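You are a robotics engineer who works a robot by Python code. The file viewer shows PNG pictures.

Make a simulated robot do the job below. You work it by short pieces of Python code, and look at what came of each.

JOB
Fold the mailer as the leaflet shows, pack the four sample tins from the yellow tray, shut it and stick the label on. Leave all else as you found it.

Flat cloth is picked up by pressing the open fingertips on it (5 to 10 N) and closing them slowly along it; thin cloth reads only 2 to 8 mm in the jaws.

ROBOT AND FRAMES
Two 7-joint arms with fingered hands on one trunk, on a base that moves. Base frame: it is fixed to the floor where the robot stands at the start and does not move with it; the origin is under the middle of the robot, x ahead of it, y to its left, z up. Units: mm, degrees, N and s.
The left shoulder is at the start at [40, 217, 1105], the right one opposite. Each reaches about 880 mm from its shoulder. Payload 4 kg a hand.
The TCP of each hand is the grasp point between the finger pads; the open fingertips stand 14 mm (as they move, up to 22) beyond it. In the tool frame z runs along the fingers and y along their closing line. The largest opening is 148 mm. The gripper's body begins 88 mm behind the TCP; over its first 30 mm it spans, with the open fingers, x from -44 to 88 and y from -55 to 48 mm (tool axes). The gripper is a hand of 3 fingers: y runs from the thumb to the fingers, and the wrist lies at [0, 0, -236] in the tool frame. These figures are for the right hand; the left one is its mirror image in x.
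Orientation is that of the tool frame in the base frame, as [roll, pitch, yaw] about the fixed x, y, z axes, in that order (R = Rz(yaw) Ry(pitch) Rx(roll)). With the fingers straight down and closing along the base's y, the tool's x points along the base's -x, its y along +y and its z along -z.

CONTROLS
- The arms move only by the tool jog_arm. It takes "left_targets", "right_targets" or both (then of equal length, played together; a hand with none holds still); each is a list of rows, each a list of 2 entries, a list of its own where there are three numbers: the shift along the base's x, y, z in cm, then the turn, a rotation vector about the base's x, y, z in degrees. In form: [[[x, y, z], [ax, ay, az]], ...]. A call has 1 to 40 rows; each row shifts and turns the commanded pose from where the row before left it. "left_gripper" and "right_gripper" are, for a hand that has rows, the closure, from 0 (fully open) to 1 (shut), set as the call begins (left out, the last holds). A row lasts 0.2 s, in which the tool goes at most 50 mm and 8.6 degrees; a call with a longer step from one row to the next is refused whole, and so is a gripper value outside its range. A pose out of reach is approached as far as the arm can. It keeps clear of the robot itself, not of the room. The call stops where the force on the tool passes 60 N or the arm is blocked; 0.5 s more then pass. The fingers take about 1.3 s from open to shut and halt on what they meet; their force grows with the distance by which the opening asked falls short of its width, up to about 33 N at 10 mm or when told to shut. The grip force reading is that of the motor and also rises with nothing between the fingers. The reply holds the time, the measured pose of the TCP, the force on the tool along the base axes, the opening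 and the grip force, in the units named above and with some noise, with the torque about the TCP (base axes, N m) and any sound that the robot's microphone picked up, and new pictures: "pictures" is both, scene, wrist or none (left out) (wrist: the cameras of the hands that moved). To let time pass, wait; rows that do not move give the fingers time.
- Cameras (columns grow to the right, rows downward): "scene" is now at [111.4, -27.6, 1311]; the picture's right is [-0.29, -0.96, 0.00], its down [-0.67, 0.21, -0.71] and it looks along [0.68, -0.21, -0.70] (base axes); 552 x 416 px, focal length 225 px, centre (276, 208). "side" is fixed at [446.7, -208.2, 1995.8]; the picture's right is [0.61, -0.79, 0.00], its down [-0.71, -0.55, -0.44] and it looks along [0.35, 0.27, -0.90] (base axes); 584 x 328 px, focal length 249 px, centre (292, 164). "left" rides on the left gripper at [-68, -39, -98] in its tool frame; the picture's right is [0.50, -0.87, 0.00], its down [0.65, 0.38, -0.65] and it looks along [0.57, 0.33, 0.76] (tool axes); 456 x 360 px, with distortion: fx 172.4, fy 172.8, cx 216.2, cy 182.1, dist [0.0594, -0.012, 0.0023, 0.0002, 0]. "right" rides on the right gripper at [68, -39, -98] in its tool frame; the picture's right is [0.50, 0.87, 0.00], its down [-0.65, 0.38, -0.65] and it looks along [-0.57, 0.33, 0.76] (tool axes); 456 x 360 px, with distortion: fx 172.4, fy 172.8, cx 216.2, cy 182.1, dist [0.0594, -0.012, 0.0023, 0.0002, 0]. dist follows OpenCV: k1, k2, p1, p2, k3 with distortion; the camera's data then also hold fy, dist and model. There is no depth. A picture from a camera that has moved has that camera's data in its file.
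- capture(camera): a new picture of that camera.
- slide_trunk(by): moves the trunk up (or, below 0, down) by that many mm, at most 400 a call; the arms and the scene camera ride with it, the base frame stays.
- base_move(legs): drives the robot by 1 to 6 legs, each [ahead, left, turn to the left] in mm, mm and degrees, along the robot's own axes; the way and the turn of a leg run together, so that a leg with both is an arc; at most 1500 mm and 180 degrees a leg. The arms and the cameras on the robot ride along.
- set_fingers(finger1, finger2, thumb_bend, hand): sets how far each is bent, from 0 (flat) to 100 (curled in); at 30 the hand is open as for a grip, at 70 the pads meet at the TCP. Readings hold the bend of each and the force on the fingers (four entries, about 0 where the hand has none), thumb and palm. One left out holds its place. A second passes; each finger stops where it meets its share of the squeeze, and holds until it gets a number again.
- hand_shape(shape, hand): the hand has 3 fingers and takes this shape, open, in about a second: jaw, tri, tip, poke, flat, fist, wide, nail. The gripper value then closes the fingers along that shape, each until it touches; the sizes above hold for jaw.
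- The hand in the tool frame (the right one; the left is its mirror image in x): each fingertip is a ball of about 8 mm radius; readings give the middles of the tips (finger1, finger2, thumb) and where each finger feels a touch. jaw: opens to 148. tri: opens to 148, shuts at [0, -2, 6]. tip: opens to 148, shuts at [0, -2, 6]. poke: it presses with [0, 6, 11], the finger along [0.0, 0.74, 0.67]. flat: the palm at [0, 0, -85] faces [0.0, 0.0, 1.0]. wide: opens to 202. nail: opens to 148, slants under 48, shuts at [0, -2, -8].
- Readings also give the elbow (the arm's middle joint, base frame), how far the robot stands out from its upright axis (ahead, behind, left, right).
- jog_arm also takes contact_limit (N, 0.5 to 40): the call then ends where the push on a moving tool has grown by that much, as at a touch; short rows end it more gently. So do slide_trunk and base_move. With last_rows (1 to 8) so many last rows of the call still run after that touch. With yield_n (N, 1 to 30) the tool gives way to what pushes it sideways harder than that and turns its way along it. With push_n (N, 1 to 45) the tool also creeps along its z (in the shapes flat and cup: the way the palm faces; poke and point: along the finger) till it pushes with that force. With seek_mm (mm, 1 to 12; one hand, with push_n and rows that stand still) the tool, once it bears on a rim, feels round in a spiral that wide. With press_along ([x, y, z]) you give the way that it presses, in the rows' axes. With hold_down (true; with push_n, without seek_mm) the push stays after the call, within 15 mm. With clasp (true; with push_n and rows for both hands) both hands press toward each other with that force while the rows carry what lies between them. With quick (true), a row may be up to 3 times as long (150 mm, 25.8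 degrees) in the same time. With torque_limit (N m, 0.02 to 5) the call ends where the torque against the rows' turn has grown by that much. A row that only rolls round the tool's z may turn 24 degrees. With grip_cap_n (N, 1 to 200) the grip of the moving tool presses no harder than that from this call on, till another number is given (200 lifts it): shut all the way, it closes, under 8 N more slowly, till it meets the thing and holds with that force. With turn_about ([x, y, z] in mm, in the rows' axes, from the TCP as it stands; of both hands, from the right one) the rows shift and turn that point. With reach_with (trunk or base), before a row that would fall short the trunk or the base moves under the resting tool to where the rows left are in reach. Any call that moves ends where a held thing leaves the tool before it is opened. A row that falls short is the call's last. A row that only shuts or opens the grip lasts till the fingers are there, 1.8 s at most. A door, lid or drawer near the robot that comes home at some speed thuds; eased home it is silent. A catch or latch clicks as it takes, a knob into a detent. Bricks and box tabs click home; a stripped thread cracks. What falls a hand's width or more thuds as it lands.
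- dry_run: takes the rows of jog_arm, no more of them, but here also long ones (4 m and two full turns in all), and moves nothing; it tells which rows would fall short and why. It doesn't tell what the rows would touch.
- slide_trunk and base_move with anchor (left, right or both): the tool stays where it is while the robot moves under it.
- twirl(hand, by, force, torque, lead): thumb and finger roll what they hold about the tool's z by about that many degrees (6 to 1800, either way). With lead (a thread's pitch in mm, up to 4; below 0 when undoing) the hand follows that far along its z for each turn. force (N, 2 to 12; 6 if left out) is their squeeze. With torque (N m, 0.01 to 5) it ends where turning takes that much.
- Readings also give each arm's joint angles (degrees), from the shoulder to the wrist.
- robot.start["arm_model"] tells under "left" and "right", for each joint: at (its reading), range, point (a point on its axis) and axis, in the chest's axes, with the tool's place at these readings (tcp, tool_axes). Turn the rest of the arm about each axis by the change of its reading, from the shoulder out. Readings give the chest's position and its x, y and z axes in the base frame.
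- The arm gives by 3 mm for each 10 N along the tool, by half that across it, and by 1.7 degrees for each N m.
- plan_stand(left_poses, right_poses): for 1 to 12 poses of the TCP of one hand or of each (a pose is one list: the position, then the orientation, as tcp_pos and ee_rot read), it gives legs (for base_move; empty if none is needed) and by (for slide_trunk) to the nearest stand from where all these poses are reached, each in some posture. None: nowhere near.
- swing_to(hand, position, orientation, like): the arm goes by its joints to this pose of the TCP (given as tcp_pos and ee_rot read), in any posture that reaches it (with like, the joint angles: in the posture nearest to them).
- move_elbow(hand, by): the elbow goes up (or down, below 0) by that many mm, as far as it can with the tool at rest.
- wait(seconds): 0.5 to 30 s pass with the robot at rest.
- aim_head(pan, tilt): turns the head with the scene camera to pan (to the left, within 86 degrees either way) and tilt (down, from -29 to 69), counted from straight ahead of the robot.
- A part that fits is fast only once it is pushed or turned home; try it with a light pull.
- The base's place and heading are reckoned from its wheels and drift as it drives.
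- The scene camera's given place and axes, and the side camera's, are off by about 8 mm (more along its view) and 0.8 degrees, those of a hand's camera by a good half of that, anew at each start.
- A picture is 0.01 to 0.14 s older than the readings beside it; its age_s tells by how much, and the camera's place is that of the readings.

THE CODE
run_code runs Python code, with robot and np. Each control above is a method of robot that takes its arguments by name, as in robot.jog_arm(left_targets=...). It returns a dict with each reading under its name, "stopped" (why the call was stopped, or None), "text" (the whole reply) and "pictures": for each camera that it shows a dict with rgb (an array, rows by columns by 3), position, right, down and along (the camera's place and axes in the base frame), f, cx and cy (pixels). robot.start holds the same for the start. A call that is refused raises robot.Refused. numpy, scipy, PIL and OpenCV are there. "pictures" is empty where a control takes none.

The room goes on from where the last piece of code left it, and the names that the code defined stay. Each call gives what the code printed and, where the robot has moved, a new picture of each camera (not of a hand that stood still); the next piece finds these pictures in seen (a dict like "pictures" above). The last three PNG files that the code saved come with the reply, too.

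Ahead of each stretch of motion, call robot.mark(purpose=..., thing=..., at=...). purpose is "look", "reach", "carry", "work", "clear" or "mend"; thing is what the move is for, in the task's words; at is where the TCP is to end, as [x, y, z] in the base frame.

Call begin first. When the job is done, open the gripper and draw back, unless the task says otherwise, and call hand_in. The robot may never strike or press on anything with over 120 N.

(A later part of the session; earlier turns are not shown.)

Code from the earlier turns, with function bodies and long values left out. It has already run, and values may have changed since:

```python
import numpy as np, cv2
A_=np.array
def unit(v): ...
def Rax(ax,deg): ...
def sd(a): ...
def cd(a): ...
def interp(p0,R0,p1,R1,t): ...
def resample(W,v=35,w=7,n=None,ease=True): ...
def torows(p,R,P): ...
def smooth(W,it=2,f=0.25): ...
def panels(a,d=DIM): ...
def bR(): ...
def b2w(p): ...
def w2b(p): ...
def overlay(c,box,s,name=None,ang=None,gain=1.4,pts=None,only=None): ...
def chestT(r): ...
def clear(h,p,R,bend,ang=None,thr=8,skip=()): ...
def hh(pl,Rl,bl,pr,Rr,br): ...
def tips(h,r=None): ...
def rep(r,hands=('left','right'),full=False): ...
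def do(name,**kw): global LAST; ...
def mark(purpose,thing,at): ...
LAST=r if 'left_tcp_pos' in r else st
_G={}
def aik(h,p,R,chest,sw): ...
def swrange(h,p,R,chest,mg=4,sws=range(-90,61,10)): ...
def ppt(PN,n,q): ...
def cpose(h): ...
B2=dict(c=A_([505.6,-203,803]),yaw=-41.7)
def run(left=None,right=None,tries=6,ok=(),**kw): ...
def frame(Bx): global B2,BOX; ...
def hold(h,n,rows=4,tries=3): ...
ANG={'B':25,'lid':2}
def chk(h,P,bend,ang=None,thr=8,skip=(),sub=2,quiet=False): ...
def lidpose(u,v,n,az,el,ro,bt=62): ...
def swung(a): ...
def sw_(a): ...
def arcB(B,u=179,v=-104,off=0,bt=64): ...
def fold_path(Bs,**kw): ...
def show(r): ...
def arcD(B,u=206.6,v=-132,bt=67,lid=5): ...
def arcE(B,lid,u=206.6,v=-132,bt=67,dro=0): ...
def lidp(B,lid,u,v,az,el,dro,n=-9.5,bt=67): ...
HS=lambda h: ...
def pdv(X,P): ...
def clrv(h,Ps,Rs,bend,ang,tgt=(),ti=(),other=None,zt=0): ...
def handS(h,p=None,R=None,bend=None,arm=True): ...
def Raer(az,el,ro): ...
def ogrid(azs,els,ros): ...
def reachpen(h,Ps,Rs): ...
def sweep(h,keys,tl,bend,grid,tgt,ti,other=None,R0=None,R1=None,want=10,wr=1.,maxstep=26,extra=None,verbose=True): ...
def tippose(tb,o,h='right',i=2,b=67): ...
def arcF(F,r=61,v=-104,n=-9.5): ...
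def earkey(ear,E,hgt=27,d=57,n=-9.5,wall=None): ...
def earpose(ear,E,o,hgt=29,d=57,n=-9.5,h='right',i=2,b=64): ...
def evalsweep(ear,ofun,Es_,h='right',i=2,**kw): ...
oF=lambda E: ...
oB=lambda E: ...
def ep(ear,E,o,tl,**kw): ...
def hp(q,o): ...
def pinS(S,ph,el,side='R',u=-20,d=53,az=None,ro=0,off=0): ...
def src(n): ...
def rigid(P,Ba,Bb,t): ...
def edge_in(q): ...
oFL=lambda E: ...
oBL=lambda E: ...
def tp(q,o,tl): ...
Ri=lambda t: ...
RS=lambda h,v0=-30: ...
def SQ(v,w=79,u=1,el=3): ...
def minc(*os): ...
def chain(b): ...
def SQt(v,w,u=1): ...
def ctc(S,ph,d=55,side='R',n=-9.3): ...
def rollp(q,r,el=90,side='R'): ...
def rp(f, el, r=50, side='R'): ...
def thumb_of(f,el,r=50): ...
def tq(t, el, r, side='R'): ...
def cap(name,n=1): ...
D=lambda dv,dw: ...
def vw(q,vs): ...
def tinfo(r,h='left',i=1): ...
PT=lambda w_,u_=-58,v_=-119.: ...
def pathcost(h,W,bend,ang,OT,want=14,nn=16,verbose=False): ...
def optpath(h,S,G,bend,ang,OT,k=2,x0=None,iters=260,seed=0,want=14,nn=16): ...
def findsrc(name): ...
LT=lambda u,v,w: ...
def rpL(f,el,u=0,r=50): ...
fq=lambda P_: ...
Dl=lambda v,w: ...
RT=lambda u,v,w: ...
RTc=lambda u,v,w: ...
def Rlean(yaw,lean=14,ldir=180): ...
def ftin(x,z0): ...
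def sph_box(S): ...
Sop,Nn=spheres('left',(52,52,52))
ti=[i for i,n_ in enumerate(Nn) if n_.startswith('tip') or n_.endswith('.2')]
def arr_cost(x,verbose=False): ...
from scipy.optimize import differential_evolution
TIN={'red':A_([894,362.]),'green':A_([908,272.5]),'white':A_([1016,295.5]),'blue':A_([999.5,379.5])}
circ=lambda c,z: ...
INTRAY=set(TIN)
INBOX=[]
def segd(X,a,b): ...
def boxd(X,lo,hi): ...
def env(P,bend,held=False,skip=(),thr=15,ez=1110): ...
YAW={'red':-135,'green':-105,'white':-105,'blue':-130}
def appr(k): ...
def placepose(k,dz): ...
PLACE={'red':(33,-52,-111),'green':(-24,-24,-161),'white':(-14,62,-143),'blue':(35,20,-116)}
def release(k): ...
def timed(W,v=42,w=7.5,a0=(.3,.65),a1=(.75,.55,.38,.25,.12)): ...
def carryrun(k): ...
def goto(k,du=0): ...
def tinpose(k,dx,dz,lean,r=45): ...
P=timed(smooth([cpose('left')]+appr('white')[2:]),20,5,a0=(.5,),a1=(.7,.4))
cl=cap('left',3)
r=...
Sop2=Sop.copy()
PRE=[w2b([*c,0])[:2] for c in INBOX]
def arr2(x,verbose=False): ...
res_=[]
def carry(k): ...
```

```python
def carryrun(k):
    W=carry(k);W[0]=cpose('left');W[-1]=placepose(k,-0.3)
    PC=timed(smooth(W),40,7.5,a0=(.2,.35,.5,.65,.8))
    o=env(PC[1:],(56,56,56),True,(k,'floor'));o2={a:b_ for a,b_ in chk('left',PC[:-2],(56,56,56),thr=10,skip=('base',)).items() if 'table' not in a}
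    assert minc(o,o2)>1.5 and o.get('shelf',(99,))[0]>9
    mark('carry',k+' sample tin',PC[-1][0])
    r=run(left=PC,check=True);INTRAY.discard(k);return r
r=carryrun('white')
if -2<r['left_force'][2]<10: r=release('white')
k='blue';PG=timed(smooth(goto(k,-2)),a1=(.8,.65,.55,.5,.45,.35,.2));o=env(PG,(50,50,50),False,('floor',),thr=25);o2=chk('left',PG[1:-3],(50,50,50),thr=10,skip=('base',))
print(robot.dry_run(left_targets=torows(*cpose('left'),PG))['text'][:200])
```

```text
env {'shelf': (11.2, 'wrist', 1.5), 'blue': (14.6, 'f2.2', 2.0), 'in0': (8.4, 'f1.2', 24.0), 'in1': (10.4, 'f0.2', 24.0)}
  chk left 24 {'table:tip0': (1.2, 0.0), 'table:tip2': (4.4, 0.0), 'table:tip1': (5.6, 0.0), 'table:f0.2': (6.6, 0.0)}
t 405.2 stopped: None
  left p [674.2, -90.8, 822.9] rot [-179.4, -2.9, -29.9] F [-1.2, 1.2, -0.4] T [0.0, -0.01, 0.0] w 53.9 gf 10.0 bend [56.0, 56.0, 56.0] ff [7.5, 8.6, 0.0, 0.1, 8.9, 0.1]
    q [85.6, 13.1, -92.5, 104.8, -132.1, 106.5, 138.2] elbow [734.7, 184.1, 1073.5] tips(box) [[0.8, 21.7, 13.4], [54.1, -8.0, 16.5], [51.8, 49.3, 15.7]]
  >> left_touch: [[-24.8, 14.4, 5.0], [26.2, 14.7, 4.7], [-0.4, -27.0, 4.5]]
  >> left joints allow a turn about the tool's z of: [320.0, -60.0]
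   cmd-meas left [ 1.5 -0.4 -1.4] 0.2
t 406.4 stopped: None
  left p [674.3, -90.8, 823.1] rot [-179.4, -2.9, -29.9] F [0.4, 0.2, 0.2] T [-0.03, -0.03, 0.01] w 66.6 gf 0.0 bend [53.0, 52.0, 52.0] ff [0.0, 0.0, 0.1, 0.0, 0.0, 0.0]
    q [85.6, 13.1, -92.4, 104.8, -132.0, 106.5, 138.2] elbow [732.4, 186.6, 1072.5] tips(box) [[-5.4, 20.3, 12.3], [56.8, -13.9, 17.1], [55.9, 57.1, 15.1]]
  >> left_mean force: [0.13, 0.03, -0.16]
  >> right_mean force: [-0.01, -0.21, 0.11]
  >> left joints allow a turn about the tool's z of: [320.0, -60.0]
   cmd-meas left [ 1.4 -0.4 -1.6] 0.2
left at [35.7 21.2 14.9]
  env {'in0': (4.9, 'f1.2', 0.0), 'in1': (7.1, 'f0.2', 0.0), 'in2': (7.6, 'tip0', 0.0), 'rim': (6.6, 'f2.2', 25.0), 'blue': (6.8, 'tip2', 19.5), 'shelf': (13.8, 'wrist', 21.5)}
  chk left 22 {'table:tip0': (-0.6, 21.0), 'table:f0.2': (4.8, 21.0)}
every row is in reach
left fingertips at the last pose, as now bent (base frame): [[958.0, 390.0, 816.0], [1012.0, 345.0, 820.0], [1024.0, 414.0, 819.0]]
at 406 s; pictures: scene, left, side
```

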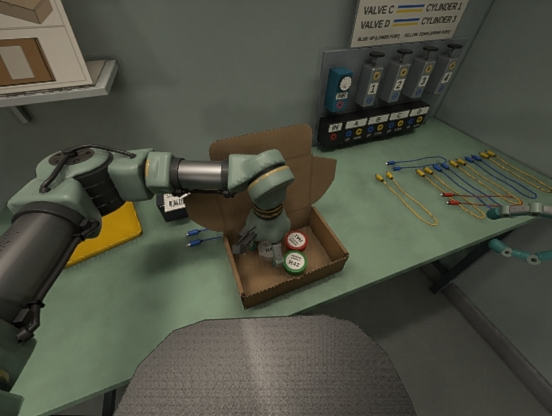

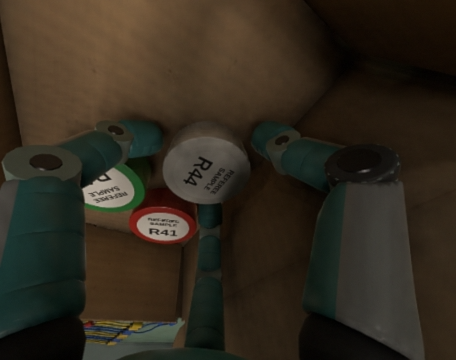

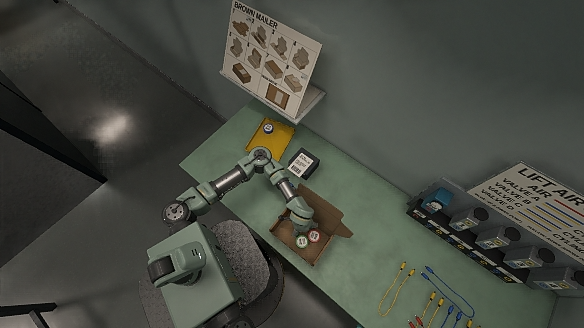

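```python
TIN['blue']=TIN['blue']+[-1,0]
PG=timed(smooth(goto('blue',-2)),a1=(.8,.65,.55,.5,.45,.35,.2))
mark('reach','blue sample tin',PG[-1][0])
r=run(left=PG,left_gripper=0.5,check=True);print(tips('left').round(1))
cl=cap('left',3);overlay(cl,(0,0,456,360),2.5,'c.png',ang=False,gain=1.8,pts=circ(TIN['blue'],826))
if abs(r['left_force'][2])<4:
    r=run(left=[cpose('left')],left_gripper=1.0,grip_cap_n=10);print(r['left_fingertips'])
cs=cap('scene',3);overlay(cs,(160,130,380,330),5.2,'s.png',pts=sum([circ(c,825) for c in INBOX],[]));
```

```text
t 412.3 stopped: None
  left p [996.1, 382.9, 823.3] rot [-178.2, -2.3, -40.1] F [0.0, 0.0, 0.1] T [-0.02, 0.01, 0.0] w 73.8 gf 0.0 bend [50.0, 51.0, 50.0] ff [0.0, 0.0, 0.0, 0.0, 0.0, 0.0]
    q [89.4, 50.3, -101.4, 43.9, -110.3, 93.9, 34.8] elbow [707.8, 419.3, 1095.2] tips(box) [[309.9, 505.1, 11.9], [367.8, 456.8, 15.5], [381.7, 531.6, 16.0]]
  >> left joints allow a turn about the tool's z of: [200.0, -140.0]
   cmd-meas left [ 1.5  0.1 -0.2] 0.1
[[ 952.7  390.7  814.9]
 [1010.3  341.9  818.5]
 [1024.7  416.6  819. ]]
t 414.2 stopped: None
  left p [996.3, 383.0, 823.4] rot [-178.1, -2.3, -40.1] F [-0.1, -0.1, 0.4] T [0.02, 0.01, 0.01] w 53.6 gf 9.7 bend [56.0, 56.0, 56.0] ff [8.3, 8.5, 0.0, 0.1, 8.0, 0.0]
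    q [89.4, 50.3, -101.4, 44.0, -110.4, 93.8, 34.9] elbow [707.8, 419.3, 1095.2] tips(box) [[319.9, 504.3, 13.5], [365.8, 465.4, 17.0], [375.1, 522.8, 15.9]]
  >> left_mean force: [0.1, 0.02, 0.14]
  >> left_touch: [[-25.3, 14.5, 5.4], [26.1, 15.3, 5.0], [0.6, -28.1, 6.1]]
  >> right_mean force: [0.09, -0.19, 0.04]
  >> left joints allow a turn about the tool's z of: [200.0, -140.0]
   cmd-meas left [ 1.3  0.  -0.3] 0.1
[[-30.3, 16.6, 5.1], [29.9, 17.2, 4.0], [0.4, -32.9, 5.6]]
at 414 s; pictures: scene, left, side, c.png, s.png
```

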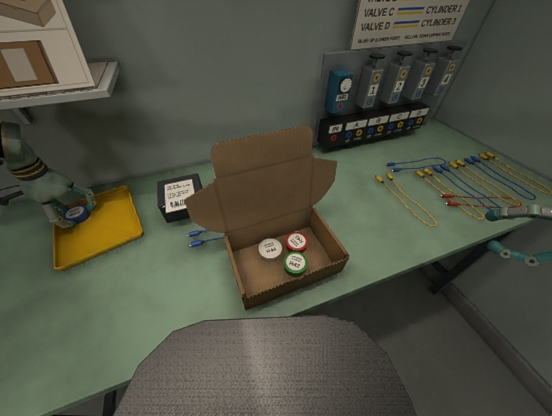

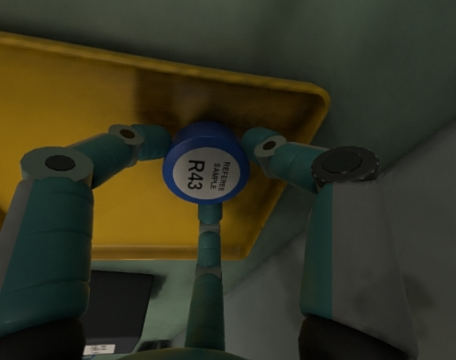

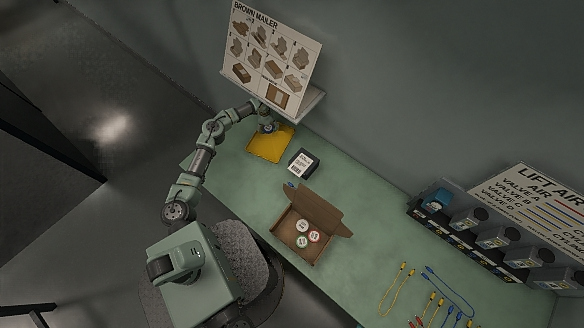

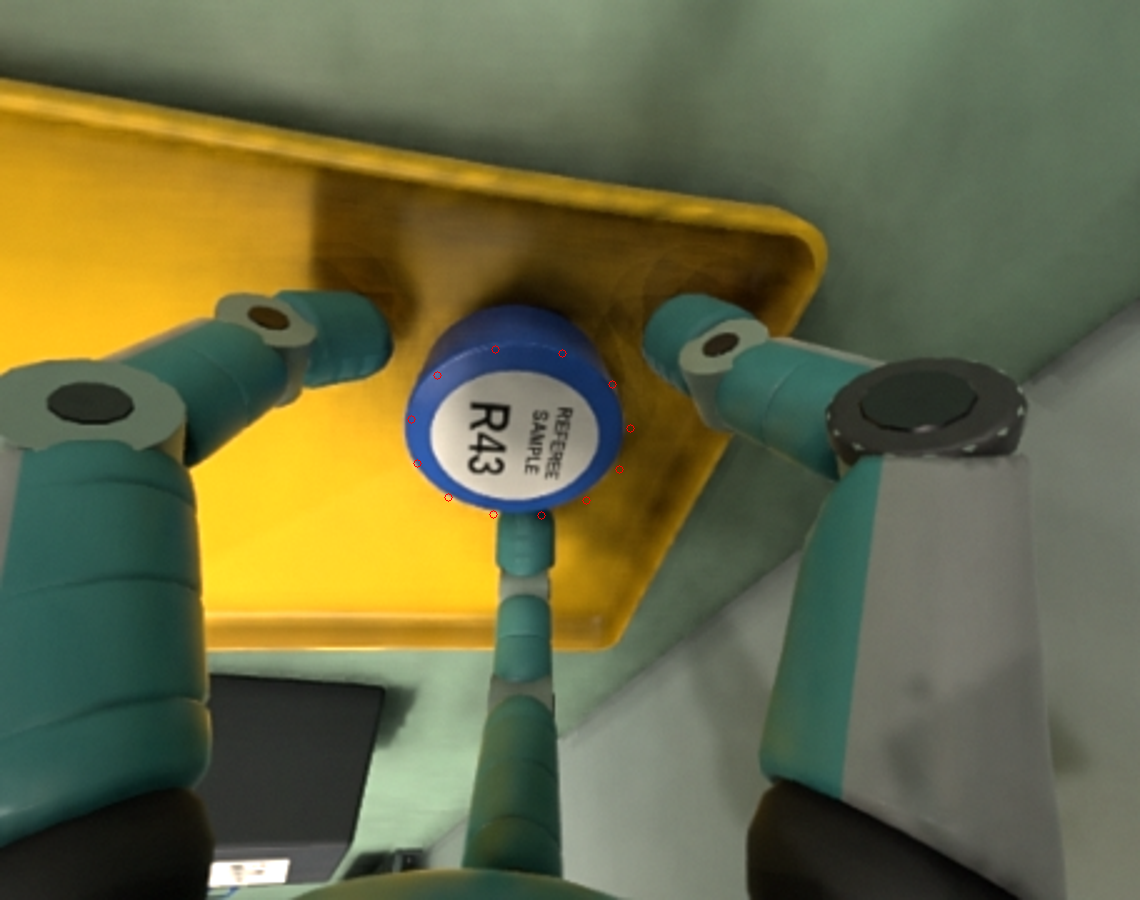

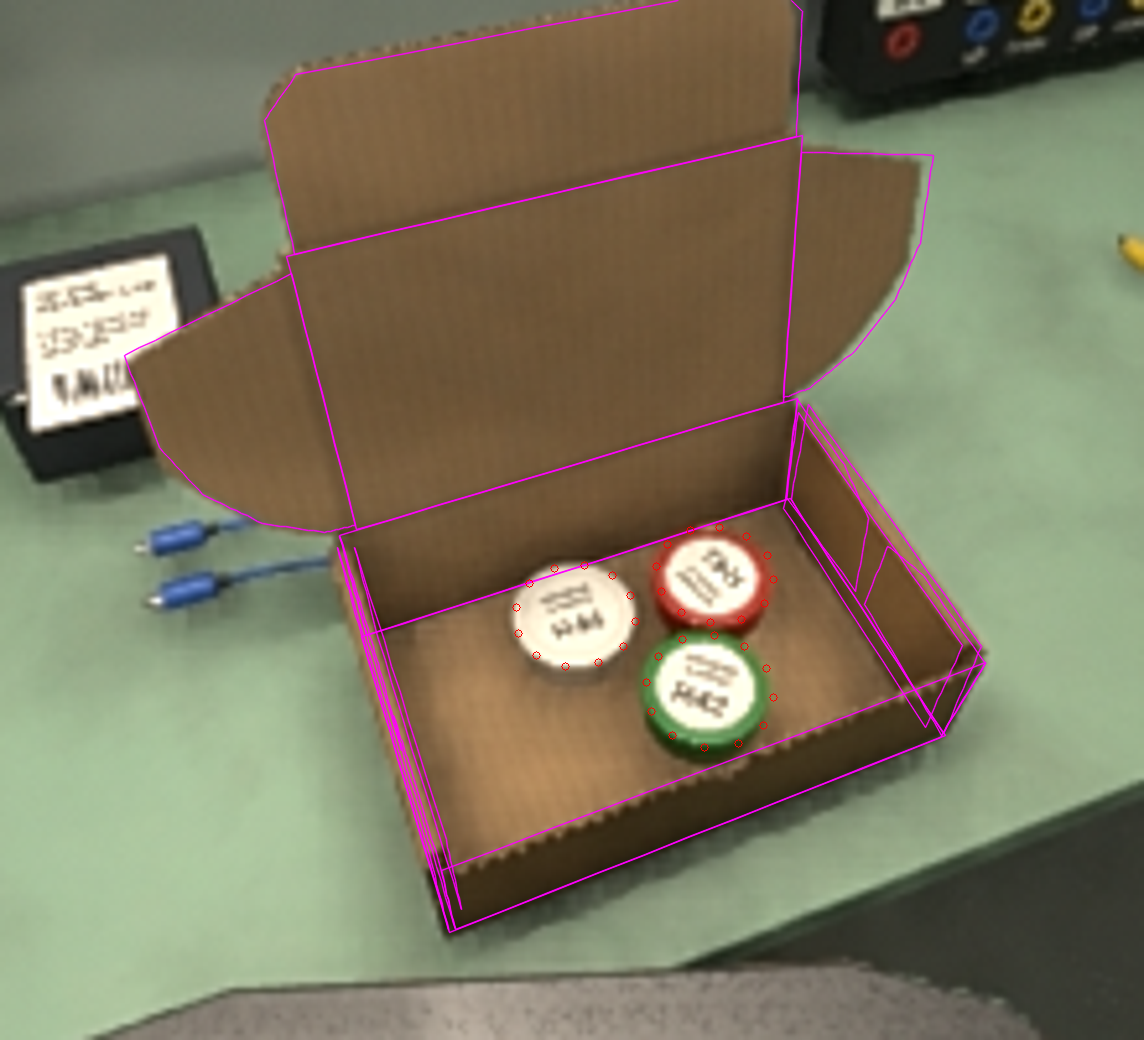

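```python
PLACE['blue']=(-8,64.5,-150)
r=carryrun('blue')
if -2<r['left_force'][2]<10: r=release('blue')
cl=cap('left',3);overlay(cl,(0,0,456,360),2.5,'c.png',ang=False,gain=2.2);
```

```text
env {'shelf': (11.2, 'wrist', 1.0), 'in2': (3.6, 'tin', 22.5), 'in1': (12.8, 'f1.2', 24.0)}
  chk left 24 {'table:tip0': (1.1, 0.0), 'table:tip1': (4.6, 0.0), 'table:tip2': (5.4, 0.0), 'table:f0.2': (6.5, 0.0)}
t 420.5 stopped: None
  left p [628.7, -46.2, 824.0] rot [-178.1, -2.3, -59.9] F [0.2, 0.0, 0.3] T [-0.02, -0.04, 0.02] w 53.3 gf 10.0 bend [56.0, 56.0, 56.0] ff [8.1, 9.4, 0.0, 0.0, 7.5, 0.0]
    q [87.0, 16.9, -95.7, 119.5, -131.6, 104.3, 120.2] elbow [741.1, 209.9, 1084.3] tips(box) [[-40.1, 82.5, 14.6], [-10.1, 31.1, 17.6], [17.6, 83.1, 17.4]]
  >> left_touch: [[-22.8, 14.5, 5.1], [26.5, 14.6, 4.1], [1.5, -27.5, 5.8]]
  >> left joints allow a turn about the tool's z of: [310.0, -80.0]
   cmd-meas left [ 2.4 -1.1 -2.5] 0.1
t 421.6 stopped: None
  left p [628.8, -45.9, 823.9] rot [-178.1, -2.3, -59.9] F [-0.5, 0.1, -0.9] T [0.03, 0.02, 0.02] w 66.9 gf 0.0 bend [52.0, 52.0, 52.0] ff [0.1, 0.1, 0.0, 0.0, 0.0, 0.1]
    q [87.0, 17.0, -95.7, 119.4, -131.6, 104.3, 120.2] elbow [741.1, 209.9, 1084.3] tips(box) [[-45.2, 85.4, 12.9], [-10.7, 24.6, 16.0], [25.0, 87.2, 17.0]]
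  >> left_mean force: [0.02, 0.01, 0.23]
  >> right_mean force: [0.04, -0.01, 0.06]
  >> left joints allow a turn about the tool's z of: [310.0, -80.0]
   cmd-meas left [ 2.3 -1.4 -2.4] 0.1
left at [-10.3  65.7  15.3]
at 422 s; pictures: scene, left, side, c.png
```

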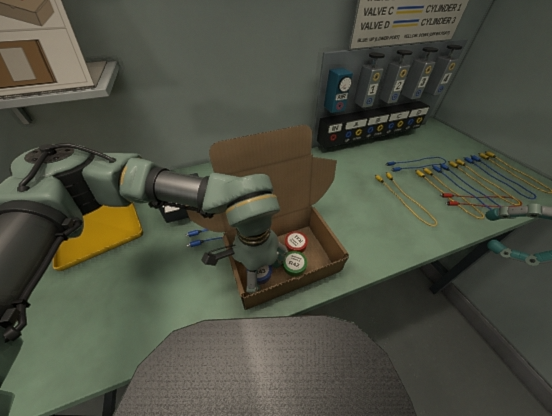

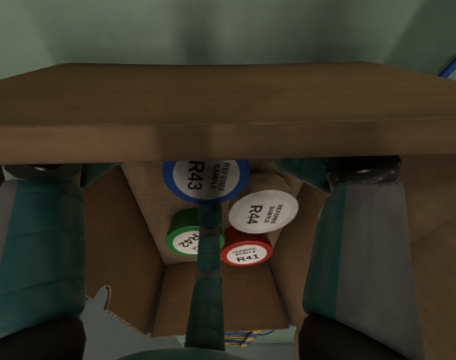

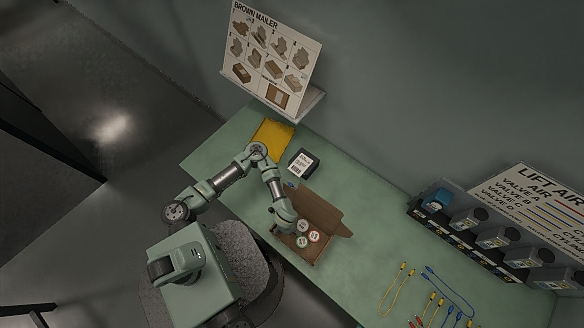

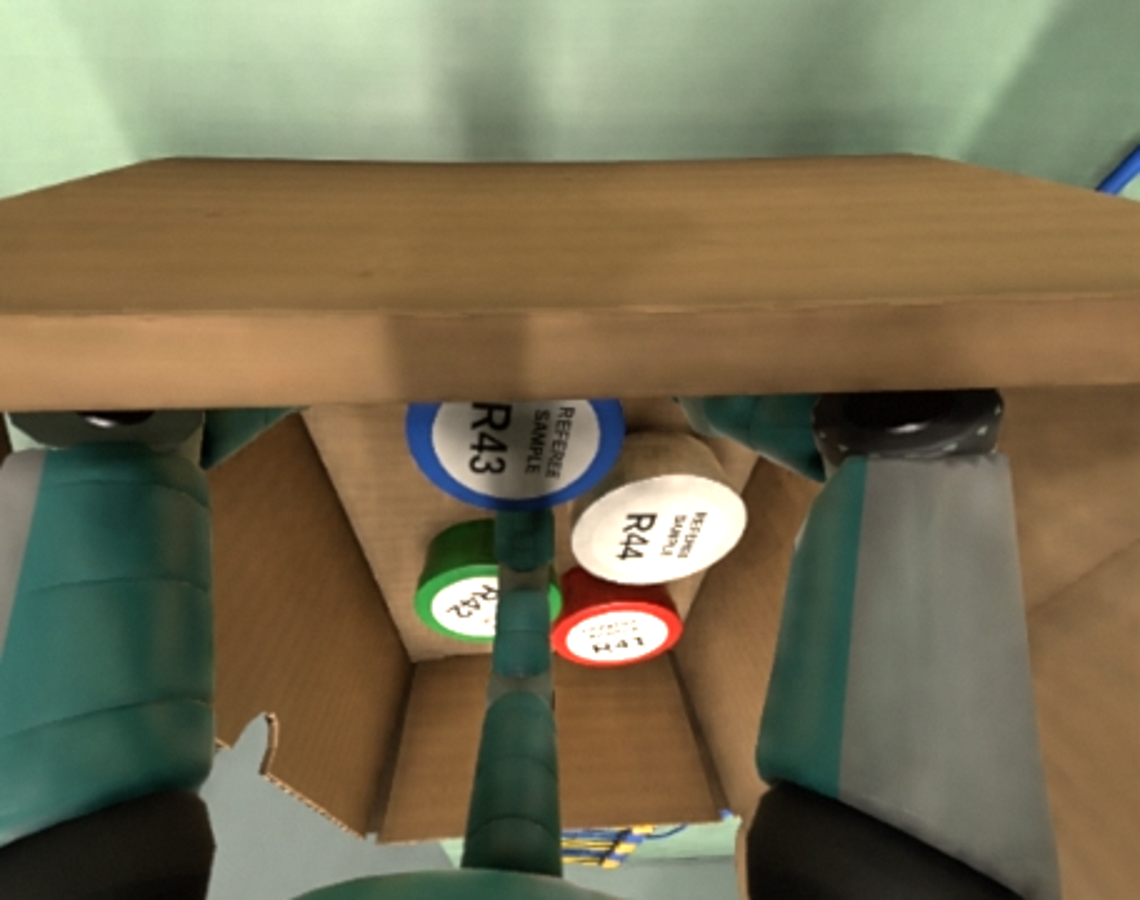

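```python
ANG.update({'B':85,'lid':-1.5,'tuck':0,'DL':2,'DR':2})
def zy(z,y): z=unit(A_(z,float));y=A_(y,float);return np.stack([np.cross(y,z),y,z],1)
def pinT(th,thh,back=0,beta=10,d=45,vv=83,t=1,a=None):
    a={**ANG,'tuck':th,**(a or {})};R=bR()@Rax([0,-1,0],a['B']+a['lid']+thh)@zy([-sd(beta),-t*cd(beta),0],[0,0,-1])
    return b2w(ppt(panels(a),'tuck',[298+d,t*vv,0]))-R@A_([0,-3,6.+back]),R
def pinD(side,th,thh,back=0,beta=50,aa=104,d=47,a=None,lag=0):
    t=1 if side=='L' else -1;a={**ANG,'D'+side:th,**(a or {})};b_=beta-lag
    R=bR()@Rax([0,-1,0],a['B']+a['lid'])@Rax([t,0,0],thh)@zy([-cd(b_),-t*sd(b_),0],[0,0,-1])
    return b2w(ppt(panels(a),'D'+side,[150.8+aa,t*(108.8+d),0]))-R@A_([0,-3,6.+back]),R
ch=chestT(LAST);bS=(69,69,69)
KT=[(0,0),(5,15),(18,30),(38,48),(60,65),(82,82),(100,95),(113,104)]
for th,thh in KT[::2]+[KT[-1]]:
    P_=pinT(th,thh);print(th,swrange('left',*P_,ch),{a:b_ for a,b_ in clear('left',*P_,bS,{**ANG,'tuck':th},thr=14).items() if not a.startswith('tuck')})
print(LAST['left_joint angles'])
def chestAt(x,y,hd): return (A_([x+4.5,y-1,1107.]),Rax([0,0,1],hd))
ch3=chestAt(70,-112,0)
KF=[(0,8,-6.5),(30,38,-6.5),(65,64,-6.5),(98,88,-6.5),(98,88,18),(98,88,40)]
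for th,thh,lam in KF:
    a={'B':85 if lam<0 else 88,'tuck':55};a['lid']=90+lam-a['B'];PLf=pinD('L',th,thh,a=a);PRf=pinD('R',th,thh,a=a)
    print(th,lam,(PLf[0]-236*PLf[1][:,2]).round(),'L',swrange('left',*PLf,ch3));print('      R',swrange('right',*PRf,ch3),hh(*PLf,bS,*PRf,bS),{k:v for k,v in clear('left',*PLf,bS,{**ANG,**a,'DL':th,'DR':th},thr=16).items() if not k.startswith('DL')})
print(LAST['right_joint angles'])
```

```text
0 + ##########7##333  - ##########5##333 [55, 51, -40, 121, -90, 48, -115] [55, 51, -40, 121, 115, -48, 90] {}
18 + #############333  - #############333 [52, 52, -38, 128, -105, 45, -128] [52, 52, -38, 128, 99, -45, 75] {}
60 + #777#####5###333  - ###########7#333 [53, 57, -49, 138, -129, 31, -134] [43, 51, -36, 138, 76, -41, 55] {}
100 + #####77#5####333  - #############333 [41, 56, -48, 140, -144, 24, -156] [32, 50, -35, 140, 64, -33, 23] {}
113 + ######7#5####333  - #############333 [23, 42, -24, 138, -125, 40, 161] [29, 49, -34, 138, 64, -29, 9] {}
[87.0, 17.0, -95.7, 119.4, -131.6, 104.3, 120.2]
0 -6.5 [ 731.  227. 1138.] L + 55#####77#####33  - ########55555#33 [93, 27, -91, 36, -71, 100, 167] [80, 21, -37, 36, 135, -122, 68]
      R + 55###777777###33  - ########55555#33 [100, 27, -113, 40, -48, 92, 166] [79, 22, -36, 40, 134, -121, 70] (285, 'tip0', 'tip0') {}
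30 -6.5 [ 619.  186. 1150.] L + 755###########33  - #############533 [87, 45, -77, 86, -97, 67, -120] [73, 40, -51, 86, 113, -85, 104]
      R + 755###########33  - #############533 [87, 45, -77, 87, -98, 66, -118] [72, 40, -51, 87, 112, -85, 105] (273, 'tip2', 'tip2') {}
65 -6.5 [ 546.  102. 1159.] L + 6#555#########33  - 6#############33 [97, 44, -90, 107, -130, 68, -63] [79, 41, -63, 107, 89, -88, 153]
      R + 6#5555########33  - 6#############33 [97, 44, -90, 108, -131, 68, -61] [78, 41, -63, 108, 88, -89, 155] (184, 'cam', 'cam') {}
98 -6.5 [ 522.    1. 1161.] L + 666##5555######3  - 666############3 [112, 29, -110, 110, -142, 80, -25] [96, 31, -88, 110, 85, -100, -161]
      R + 6.66##555######3  - 6.66###########3 [112, 29, -110, 110, -143, 81, -24] [96, 31, -88, 110, 86, -101, -160] (92, 'cam', 'cam') {}
98 18 [ 418.    2. 1053.] L + ###########55555  - ####77#########3 [49, 24, -52, 132, 136, 125, -80] [74, 33, -82, 132, 52, -121, -145]
      R + ###########55555  - ###777#########3 [49, 23, -52, 132, 134, 127, -81] [83, 33, -94, 132, 54, -120, -135] (92, 'cam', 'cam') {}
98 40 [374.   2. 927.] L + ##############33  - ####777#######33 [48, 33, -81, 131, 109, 109, -47] [57, 34, -92, 131, 5, -117, -145]
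      R + ##############33  - ####77########33 [48, 32, -81, 131, 108, 111, -48] [58, 33, -93, 131, 7, -119, -143] (92, 'cam', 'cam') {'F:f1.0': 7.6, 'F:f1.1': 12.2, 'FL:f1.0': 8.3, 'FL:f1.1': 8.4, 'SL:f1.0': 6.6, 'SL:f1.1': 5.6, 'IL:f1.0': 12.4, 'IL:f1.1': 11.0}
[50.1, 107.8, -66.6, 105.2, -35.7, 56.0, -4.9]
at 422 s; pictures: none, as the robot has not moved
```

```python
print(_G['left']['rg'].round().tolist())
def track(h,P,chest,sw,br):
    Q=[];prev=None
    for p,R in P:
        c=[q for q,m,e in aik(h,p,R,chest,sw) if q[5]*br>0]
        if not c: return None
        c=[A_(q,float) for q in c];rg=_G[h]['rg']
        if prev is None: q=max(c,key=lambda q:np.minimum(q-rg[:,0],rg[:,1]-q).min())
        else:
            c=[prev+(q-prev+180)%360-180 for q in c];q=min(c,key=lambda q:np.abs(q-prev).sum())
        Q.append(q);prev=q
    Q=A_(Q);m=np.minimum(Q-rg[:,0],rg[:,1]-Q)
    return Q,m.min(),m.min(0).argmin()+1
def showtrack(tag,h,P,chest,sws=(-25,-10,5),brs=(1,-1)):
    P=[P[0]]+resample(P,30,8,ease=False)
    for br in brs:
        s=''
        for sw in sws:
            t=track(h,P,chest,sw,br)
            s+=' | none' if t is None else ' | m%4d j%d q5 %4d>%4d q6 %4d>%4d q7 %4d>%4d'%(t[1],t[2],t[0][0,4],t[0][-1,4],t[0][0,5],t[0][-1,5],t[0][0,6],t[0][-1,6])
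        print(tag,'+' if br>0 else '-',s)
def rolled(P_,ro):
    p,R=P_;R2=R@Rax([0,0,1],ro);c=p+R@A_([0,-3,6.]);return c-R2@A_([0,-3*cd(0),6.]) if ro%360==0 else c-R@A_([0,-3,6.]),R2
for beta,ro in ((10,0),(35,180),(15,120),(15,-120)):
    showtrack('tuck b%d ro%d'%(beta,ro),'left',[rolled(pinT(a,b_,beta=beta),ro) for a,b_ in KT],ch)
for ro in (0,120,-120):
    P=[]
    for th,thh,lam in KF:
        a={'B':85 if lam<0 else 88,'tuck':55};a['lid']=90+lam-a['B'];P.append(rolled(pinD('L',th,thh,a=a),ro))
    showtrack('P ro%d'%ro,'left',P,chestAt(72,-112,0))
    showtrack('G-pre ro%d'%ro,'left',[rolled(pinD('L',a,b_,beta=45),ro) for a,b_ in ((0,8),(30,38),(65,64),(105,92))],chestAt(140,-112,0))
```

```text
[[-66.0, 170.0], [-23.0, 147.0], [-147.0, 147.0], [2.0, 144.0], [-164.0, 164.0], [-164.0, 164.0], [-172.0, 172.0]]
tuck b10 ro0 +  | m  -5 j7 q5  -85>-135 q6   42>  24 q7 -115>-177 | m -10 j5 q5  -66>-174 q6   26>  15 q7 -122>-130 | m -63 j5 q5  -25>-227 q6   15>  20 q7 -154> -77
tuck b10 ro0 -  | m   3 j4 q5  116>  56 q6  -42> -24 q7   86>  14 | m   3 j4 q5  126>  12 q6  -26> -15 q7   71>  57 | m   1 j5 q5  162> -37 q6  -15> -20 q7   33> 113
tuck b35 ro180 +  | m -49 j5 q5  -96>-213 q6   75>  67 q7   66>  37 | m -61 j5 q5  -82>-225 q6   59>  73 q7   66>  51 | m -73 j5 q5  -65>-237 q6   44>  82 q7   61>  62
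tuck b35 ro180 -  | m -12 j4 q5  125>   3 q6  -75> -67 q7  -71>-105 | m -12 j4 q5  128>  -4 q6  -59> -73 q7  -81> -87 | m -12 j4 q5  137>  -9 q6  -44> -82 q7  -95> -70
tuck b15 ro120 +  | m   0 j4 q5  -88>-158 q6   48>  29 q7  126>  79 | m -26 j5 q5  -71>-190 q6   32>  25 q7  122> 117 | m -59 j5 q5  -41>-223 q6   19>  31 q7  101> 150
tuck b15 ro120 -  | m   0 j4 q5  117>  36 q6  -48> -29 q7  -28> -85 | m   0 j4 q5  124>   2 q6  -32> -25 q7  -41> -49 | m   0 j4 q5  148> -27 q6  -19> -31 q7  -68> -13
tuck b15 ro-120 +  | m   0 j4 q5  -88>-158 q6   48>  29 q7    6> -40 | m -26 j5 q5  -71>-190 q6   32>  25 q7    2>  -2 | m -59 j5 q5  -41>-223 q6   19>  31 q7  -18>  30
tuck b15 ro-120 -  | m -33 j7 q5  117>  36 q6  -48> -29 q7 -148>-205 | m   0 j4 q5  124>   2 q6  -32> -25 q7 -161>-169 | m -69 j7 q5  148> -27 q6  -19> -31 q7  171> 226
P ro0 +  | m-138 j7 q5  -99>-249 q6  109> 105 q7  169> 310 | m-144 j7 q5  -82>-253 q6  102> 117 q7  169> 316 | m-158 j7 q5  -65>-255 q6   97> 129 q7  167> 322
P ro0 -  | m -30 j7 q5  150>  -3 q6 -109>-105 q7   59> 197 | m -44 j7 q5  162>   5 q6 -102>-117 q7   53> 215 | m -63 j7 q5  174>  17 q6  -97>-129 q7   47> 235
G-pre ro0 +  | m -28 j5 q5 -100>-192 q6  103> 150 q7 -169> -76 | m  -4 j5 q5  -83>-168 q6   92> 128 q7 -169> -51 | m   0 j7 q5  -66>-152 q6   83> 109 q7 -172> -33
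G-pre ro0 -  | m -56 j7 q5  144> 112 q6 -103>-150 q7   75> 228 | m -48 j7 q5  151> 103 q6  -92>-128 q7   65> 220 | m -44 j7 q5  161>  98 q6  -83>-109 q7   55> 216
P ro120 +  | m -85 j5 q5  -99>-249 q6  109> 105 q7   49> 190 | m -89 j5 q5  -82>-253 q6  102> 117 q7   49> 196 | m -91 j5 q5  -65>-255 q6   97> 129 q7   47> 202
P ro120 -  | m  10 j4 q5  150>  -3 q6 -109>-105 q7  -60>  77 | m   1 j5 q5  162>   5 q6 -102>-117 q7  -66>  95 | m -10 j5 q5  174>  17 q6  -97>-129 q7  -72> 115
G-pre ro120 +  | m -28 j5 q5 -100>-192 q6  103> 150 q7   70> 163 | m -16 j7 q5  -83>-168 q6   92> 128 q7   70> 188 | m -34 j7 q5  -66>-152 q6   83> 109 q7   67> 206
G-pre ro120 -  | m  13 j6 q5  144> 112 q6 -103>-150 q7  -44> 108 | m  12 j5 q5  151> 103 q6  -92>-128 q7  -54> 100 | m   2 j5 q5  161>  98 q6  -83>-109 q7  -64>  96
P ro-120 +  | m -85 j5 q5  -99>-249 q6  109> 105 q7  -70>  70 | m -89 j5 q5  -82>-253 q6  102> 117 q7  -70>  76 | m -91 j5 q5  -65>-255 q6   97> 129 q7  -72>  82
P ro-120 -  | m-150 j7 q5  150>  -3 q6 -109>-105 q7  179> 317 | m-164 j7 q5  162>   5 q6 -102>-117 q7  173> 335 | m-183 j7 q5  174>  17 q6  -97>-129 q7  167> 355
G-pre ro-120 +  | m -28 j5 q5 -100>-192 q6  103> 150 q7  -49>  43 | m  -4 j5 q5  -83>-168 q6   92> 128 q7  -49>  68 | m  11 j5 q5  -66>-152 q6   83> 109 q7  -52>  86
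G-pre ro-120 -  | m   7 j7 q5  144> 112 q6 -103>-150 q7 -164> -11 | m  -2 j7 q5  151> 103 q6  -92>-128 q7 -174> -19 | m-164 j7 q5  161>  98 q6  -83>-109 q7  175> 336
at 422 s; pictures: none, as the robot has not moved
```

```python
def rolled(P_,ro):
    p,R=P_
    if ro%360==0: return P_
    c=p+R@A_([0,-3,6.]);R2=R@Rax([0,0,1],ro);return c-R@A_([0,-3,6.]),R2
KT2=[(0,0),(5,15),(18,30),(38,46),(60,60),(82,72),(100,82)]
for bx in (150,):
  chb=chestAt(bx,-112,0)
  for beta,ro in ((0,0),(10,0),(35,180),(15,120),(15,-120)):
    showtrack('%d tuck b%d ro%d'%(bx,beta,ro),'left',[rolled(pinT(a,b_,beta=beta),ro) for a,b_ in KT2],chb)
  for beta in (70,88):
    for ro in (0,120,-120):
      P=[rolled(pinD('L',a,b_,beta=beta,aa=108,d=40),ro) for a,b_ in ((0,5),(25,32),(55,45))]
      R_=P[0][1];P+=[(b2w([55,112,182]),R_),(b2w([-16,112,100]),R_)]
      showtrack('%d flap b%d ro%d'%(bx,beta,ro),'left',P,chb)
```

```text
150 tuck b0 ro0 +  | m  -6 j7 q5  -49> -50 q6   77>  69 q7  178>  99 | m   2 j7 q5  -32> -31 q6   73>  64 q7  169>  88 | m  12 j7 q5  -15> -13 q6   73>  63 q7  159>  75
150 tuck b0 ro0 -  | m -10 j5 q5  174> 168 q6  -77> -69 q7   42> -42 | m -12 j5 q5 -171>-176 q6  -73> -64 q7   31> -56 | m   4 j5 q5 -154>-159 q6  -73> -63 q7   20> -70
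150 tuck b10 ro0 +  | m -73 j7 q5  -60> -55 q6   83>  53 q7 -176>-245 | m  -4 j7 q5  -43> -32 q6   77>  45 q7  176> 100 | m   4 j7 q5  -26>  -7 q6   74>  43 q7  167>  81
150 tuck b10 ro0 -  | m  -3 j5 q5  167> 153 q6  -83> -53 q7   51> -37 | m -26 j5 q5 -179>-188 q6  -77> -45 q7   40> -55 | m  -6 j5 q5 -164>-165 q6  -74> -43 q7   29> -75
150 tuck b35 ro180 +  | m  23 j4 q5  -87>-116 q6  102>  34 q7    7>   5 | m  23 j4 q5  -70>-120 q6   94>  18 q7    5>  23 | m -10 j5 q5  -54>-174 q6   87>   7 q7    1>  88
150 tuck b35 ro180 -  | m   7 j5 q5  156>  80 q6 -102> -34 q7 -108>-156 | m  -1 j5 q5  165>  68 q6  -93> -18 q7 -117>-146 | m -12 j5 q5  176>   9 q6  -87>  -7 q7 -127> -87
150 tuck b15 ro120 +  | m  42 j4 q5  -65> -60 q6   86>  45 q7   65>   4 | m  42 j4 q5  -48> -35 q6   79>  36 q7   59> -10 | m  42 j4 q5  -31>  -5 q6   76>  33 q7   51> -35
150 tuck b15 ro120 -  | m   0 j5 q5  164> 143 q6  -86> -45 q7  -64>-151 | m -12 j5 q5  176> 162 q6  -79> -36 q7  -74>-172 | m -26 j7 q5 -169>-168 q6  -76> -33 q7  -85>-198
150 tuck b15 ro-120 +  | m  42 j4 q5  -65> -60 q6   86>  45 q7  -54>-115 | m  41 j7 q5  -48> -35 q6   79>  36 q7  -60>-130 | m  16 j7 q5  -31>  -5 q6   76>  33 q7  -68>-155
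150 tuck b15 ro-120 -  | m  -3 j7 q5  164> 143 q6  -86> -45 q7  175>  88 | m -12 j5 q5  176> 162 q6  -79> -36 q7  165>  67 | m -13 j5 q5 -169>-168 q6  -76> -33 q7  154>  41
150 flap b70 ro0 +  | m  -5 j7 q5  -73> -78 q6   87>  69 q7 -177>-162 | m-110 j7 q5  -56> -61 q6   79>  56 q7  177> 192 | m-128 j7 q5  -39> -40 q6   74>  47 q7  169> 180
150 flap b70 ro0 -  | m   6 j5 q5  157> 139 q6  -87> -69 q7   53>  56 | m  -4 j5 q5  168> 148 q6  -79> -56 q7   42>  42 | m-128 j5 q5 -177>-196 q6  -74> -47 q7   31>  25
150 flap b70 ro120 +  | m  21 j7 q5  -73> -78 q6   87>  69 q7   62>  77 | m   8 j7 q5  -56> -61 q6   79>  56 q7   57>  72 | m  -8 j7 q5  -39> -41 q6   74>  47 q7   49>  60
150 flap b70 ro120 -  | m   6 j5 q5  157> 139 q6  -87> -69 q7  -66> -63 | m  -4 j5 q5  168> 148 q6  -79> -56 q7  -77> -77 | m-128 j5 q5 -177>-196 q6  -74> -47 q7  -88> -94
150 flap b70 ro-120 +  | m  22 j4 q5  -73> -78 q6   87>  69 q7  -57> -42 | m  22 j4 q5  -56> -61 q6   79>  56 q7  -62> -47 | m  22 j4 q5  -39> -40 q6   74>  47 q7  -70> -59
150 flap b70 ro-120 -  | m -68 j7 q5  157> 139 q6  -87> -69 q7  173> 176 | m -71 j7 q5  168> 148 q6  -79> -56 q7  162> 162 | m-128 j5 q5 -177>-196 q6  -74> -47 q7  151> 145
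150 flap b88 ro0 +  | m-104 j7 q5  -55> -58 q6   81>  63 q7  171> 178 | m-136 j7 q5  -37> -38 q6   76>  55 q7  163> 167 | m   8 j7 q5  -21> -17 q6   74>  51 q7  153> 151
150 flap b88 ro0 -  | m  -7 j5 q5  171> 156 q6  -81> -63 q7   37>  32 | m-155 j5 q5 -175>-189 q6  -76> -55 q7   26>  16 | m  -6 j5 q5 -159>-170 q6  -74> -51 q7   15>  -1
150 flap b88 ro120 +  | m  15 j7 q5  -55> -58 q6   81>  63 q7   51>  58 | m -16 j7 q5  -37> -38 q6   76>  55 q7   43>  47 | m   8 j5 q5  -21> -17 q6   74>  51 q7   33>  31
150 flap b88 ro120 -  | m  -7 j5 q5  171> 156 q6  -81> -63 q7  -82> -87 | m-155 j5 q5 -175>-189 q6  -76> -55 q7  -93>-103 | m-108 j7 q5 -159>-170 q6  -74> -51 q7 -104>-121
150 flap b88 ro-120 +  | m  21 j4 q5  -55> -58 q6   81>  63 q7  -68> -61 | m  15 j5 q5  -37> -38 q6   76>  55 q7  -76> -72 | m -56 j7 q5  -21> -17 q6   74>  51 q7  -86> -88
150 flap b88 ro-120 -  | m -59 j7 q5  171> 156 q6  -81> -63 q7  157> 152 | m-155 j5 q5 -175>-189 q6  -76> -55 q7  146> 136 | m  -6 j5 q5 -159>-170 q6  -74> -51 q7  135> 118
at 422 s; pictures: none, as the robot has not moved
```

```python
p,R=cpose('left')
P=timed([(p,R),(p+[0,-1,60],R),(p+[0,0,135],R)],36,7,a0=(.4,.8),a1=(.6,))
mark('clear','blue sample tin',P[-1][0])
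r=run(left=P,check=True)
cs=cap('scene',3);overlay(cs,(160,130,380,330),5.2,'s.png',ang=False)
if r['stopped'] is None and abs(r['left_force'][2])<2:
    x0,y0,h0=r['robot x, y, heading'];leg=Rax([0,0,1],-(h0/2))@A_([150-x0,-112-y0,0])
    mark('reach','mailer lid',[530,-92,958])
    r=do('base_move',legs=[[float(leg[0]),float(leg[1]),float(-h0)]]);CMD={};rep(r);print(r['robot x, y, heading'])
    cs=cap('scene',6);cd_=cap('side',6);cl=cap('left',4)
    overlay(cs,(150,80,400,290),4.6,'a.png');overlay(cd_,(250,165,375,280),9,'d.png')
```

```text
t 423.1 stopped: None
  left p [629.1, -45.2, 956.0] rot [-178.1, -2.3, -59.9] F [-0.6, 0.0, 0.5] T [-0.03, 0.0, 0.02] w 67.0 gf 0.0 bend [52.0, 52.0, 52.0] ff [0.0, 0.0, 0.1, 0.0, 0.0, 0.1]
    q [101.4, 17.3, -85.8, 118.2, -116.7, 112.3, 114.6] elbow [731.1, 214.8, 1178.4] tips(box) [[-44.9, 86.1, 145.0], [-10.4, 25.3, 148.1], [25.3, 87.9, 149.1]]
  >> left joints allow a turn about the tool's z of: [290.0, -90.0]
   cmd-meas left [ 2.  -2.1  0.5] 0.1
t 425.6 stopped: None
  left p [534.4, -90.0, 956.4] rot [-178.0, -2.3, -40.0] F [0.2, -0.3, -0.3] T [-0.04, 0.02, 0.0] w 67.0 gf 0.0 bend [52.0, 52.0, 52.0] ff [0.0, 0.0, 0.1, 0.1, 0.1, 0.1]
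    q [101.4, 17.3, -85.8, 118.1, -116.6, 112.3, 114.5] elbow [544.9, 189.4, 1180.6] tips(box) [[-143.8, 27.7, 145.3], [-90.6, -17.8, 148.5], [-78.4, 53.2, 149.5]]
  right p [534.9, -565.0, 961.7] rot [172.6, 57.4, -139.3] F [-0.2, 0.0, 0.1] T [0.01, -0.01, 0.05] w 58.0 gf 0.1 bend [54.0, 54.0, 54.0] ff [0.0, 0.0, 0.0, 0.0, 0.1, 0.0]
    q [50.1, 107.8, -66.8, 105.2, -35.6, 55.8, -5.0] elbow [136.3, -679.9, 1170.6] tips(box) [[-124.4, -448.8, 130.0], [-98.0, -425.2, 184.2], [-69.5, -474.6, 153.1]]
[150.2, -108.9, 0.1]
at 426 s; pictures: scene, right, left, side, s.png, a.png, d.png
```

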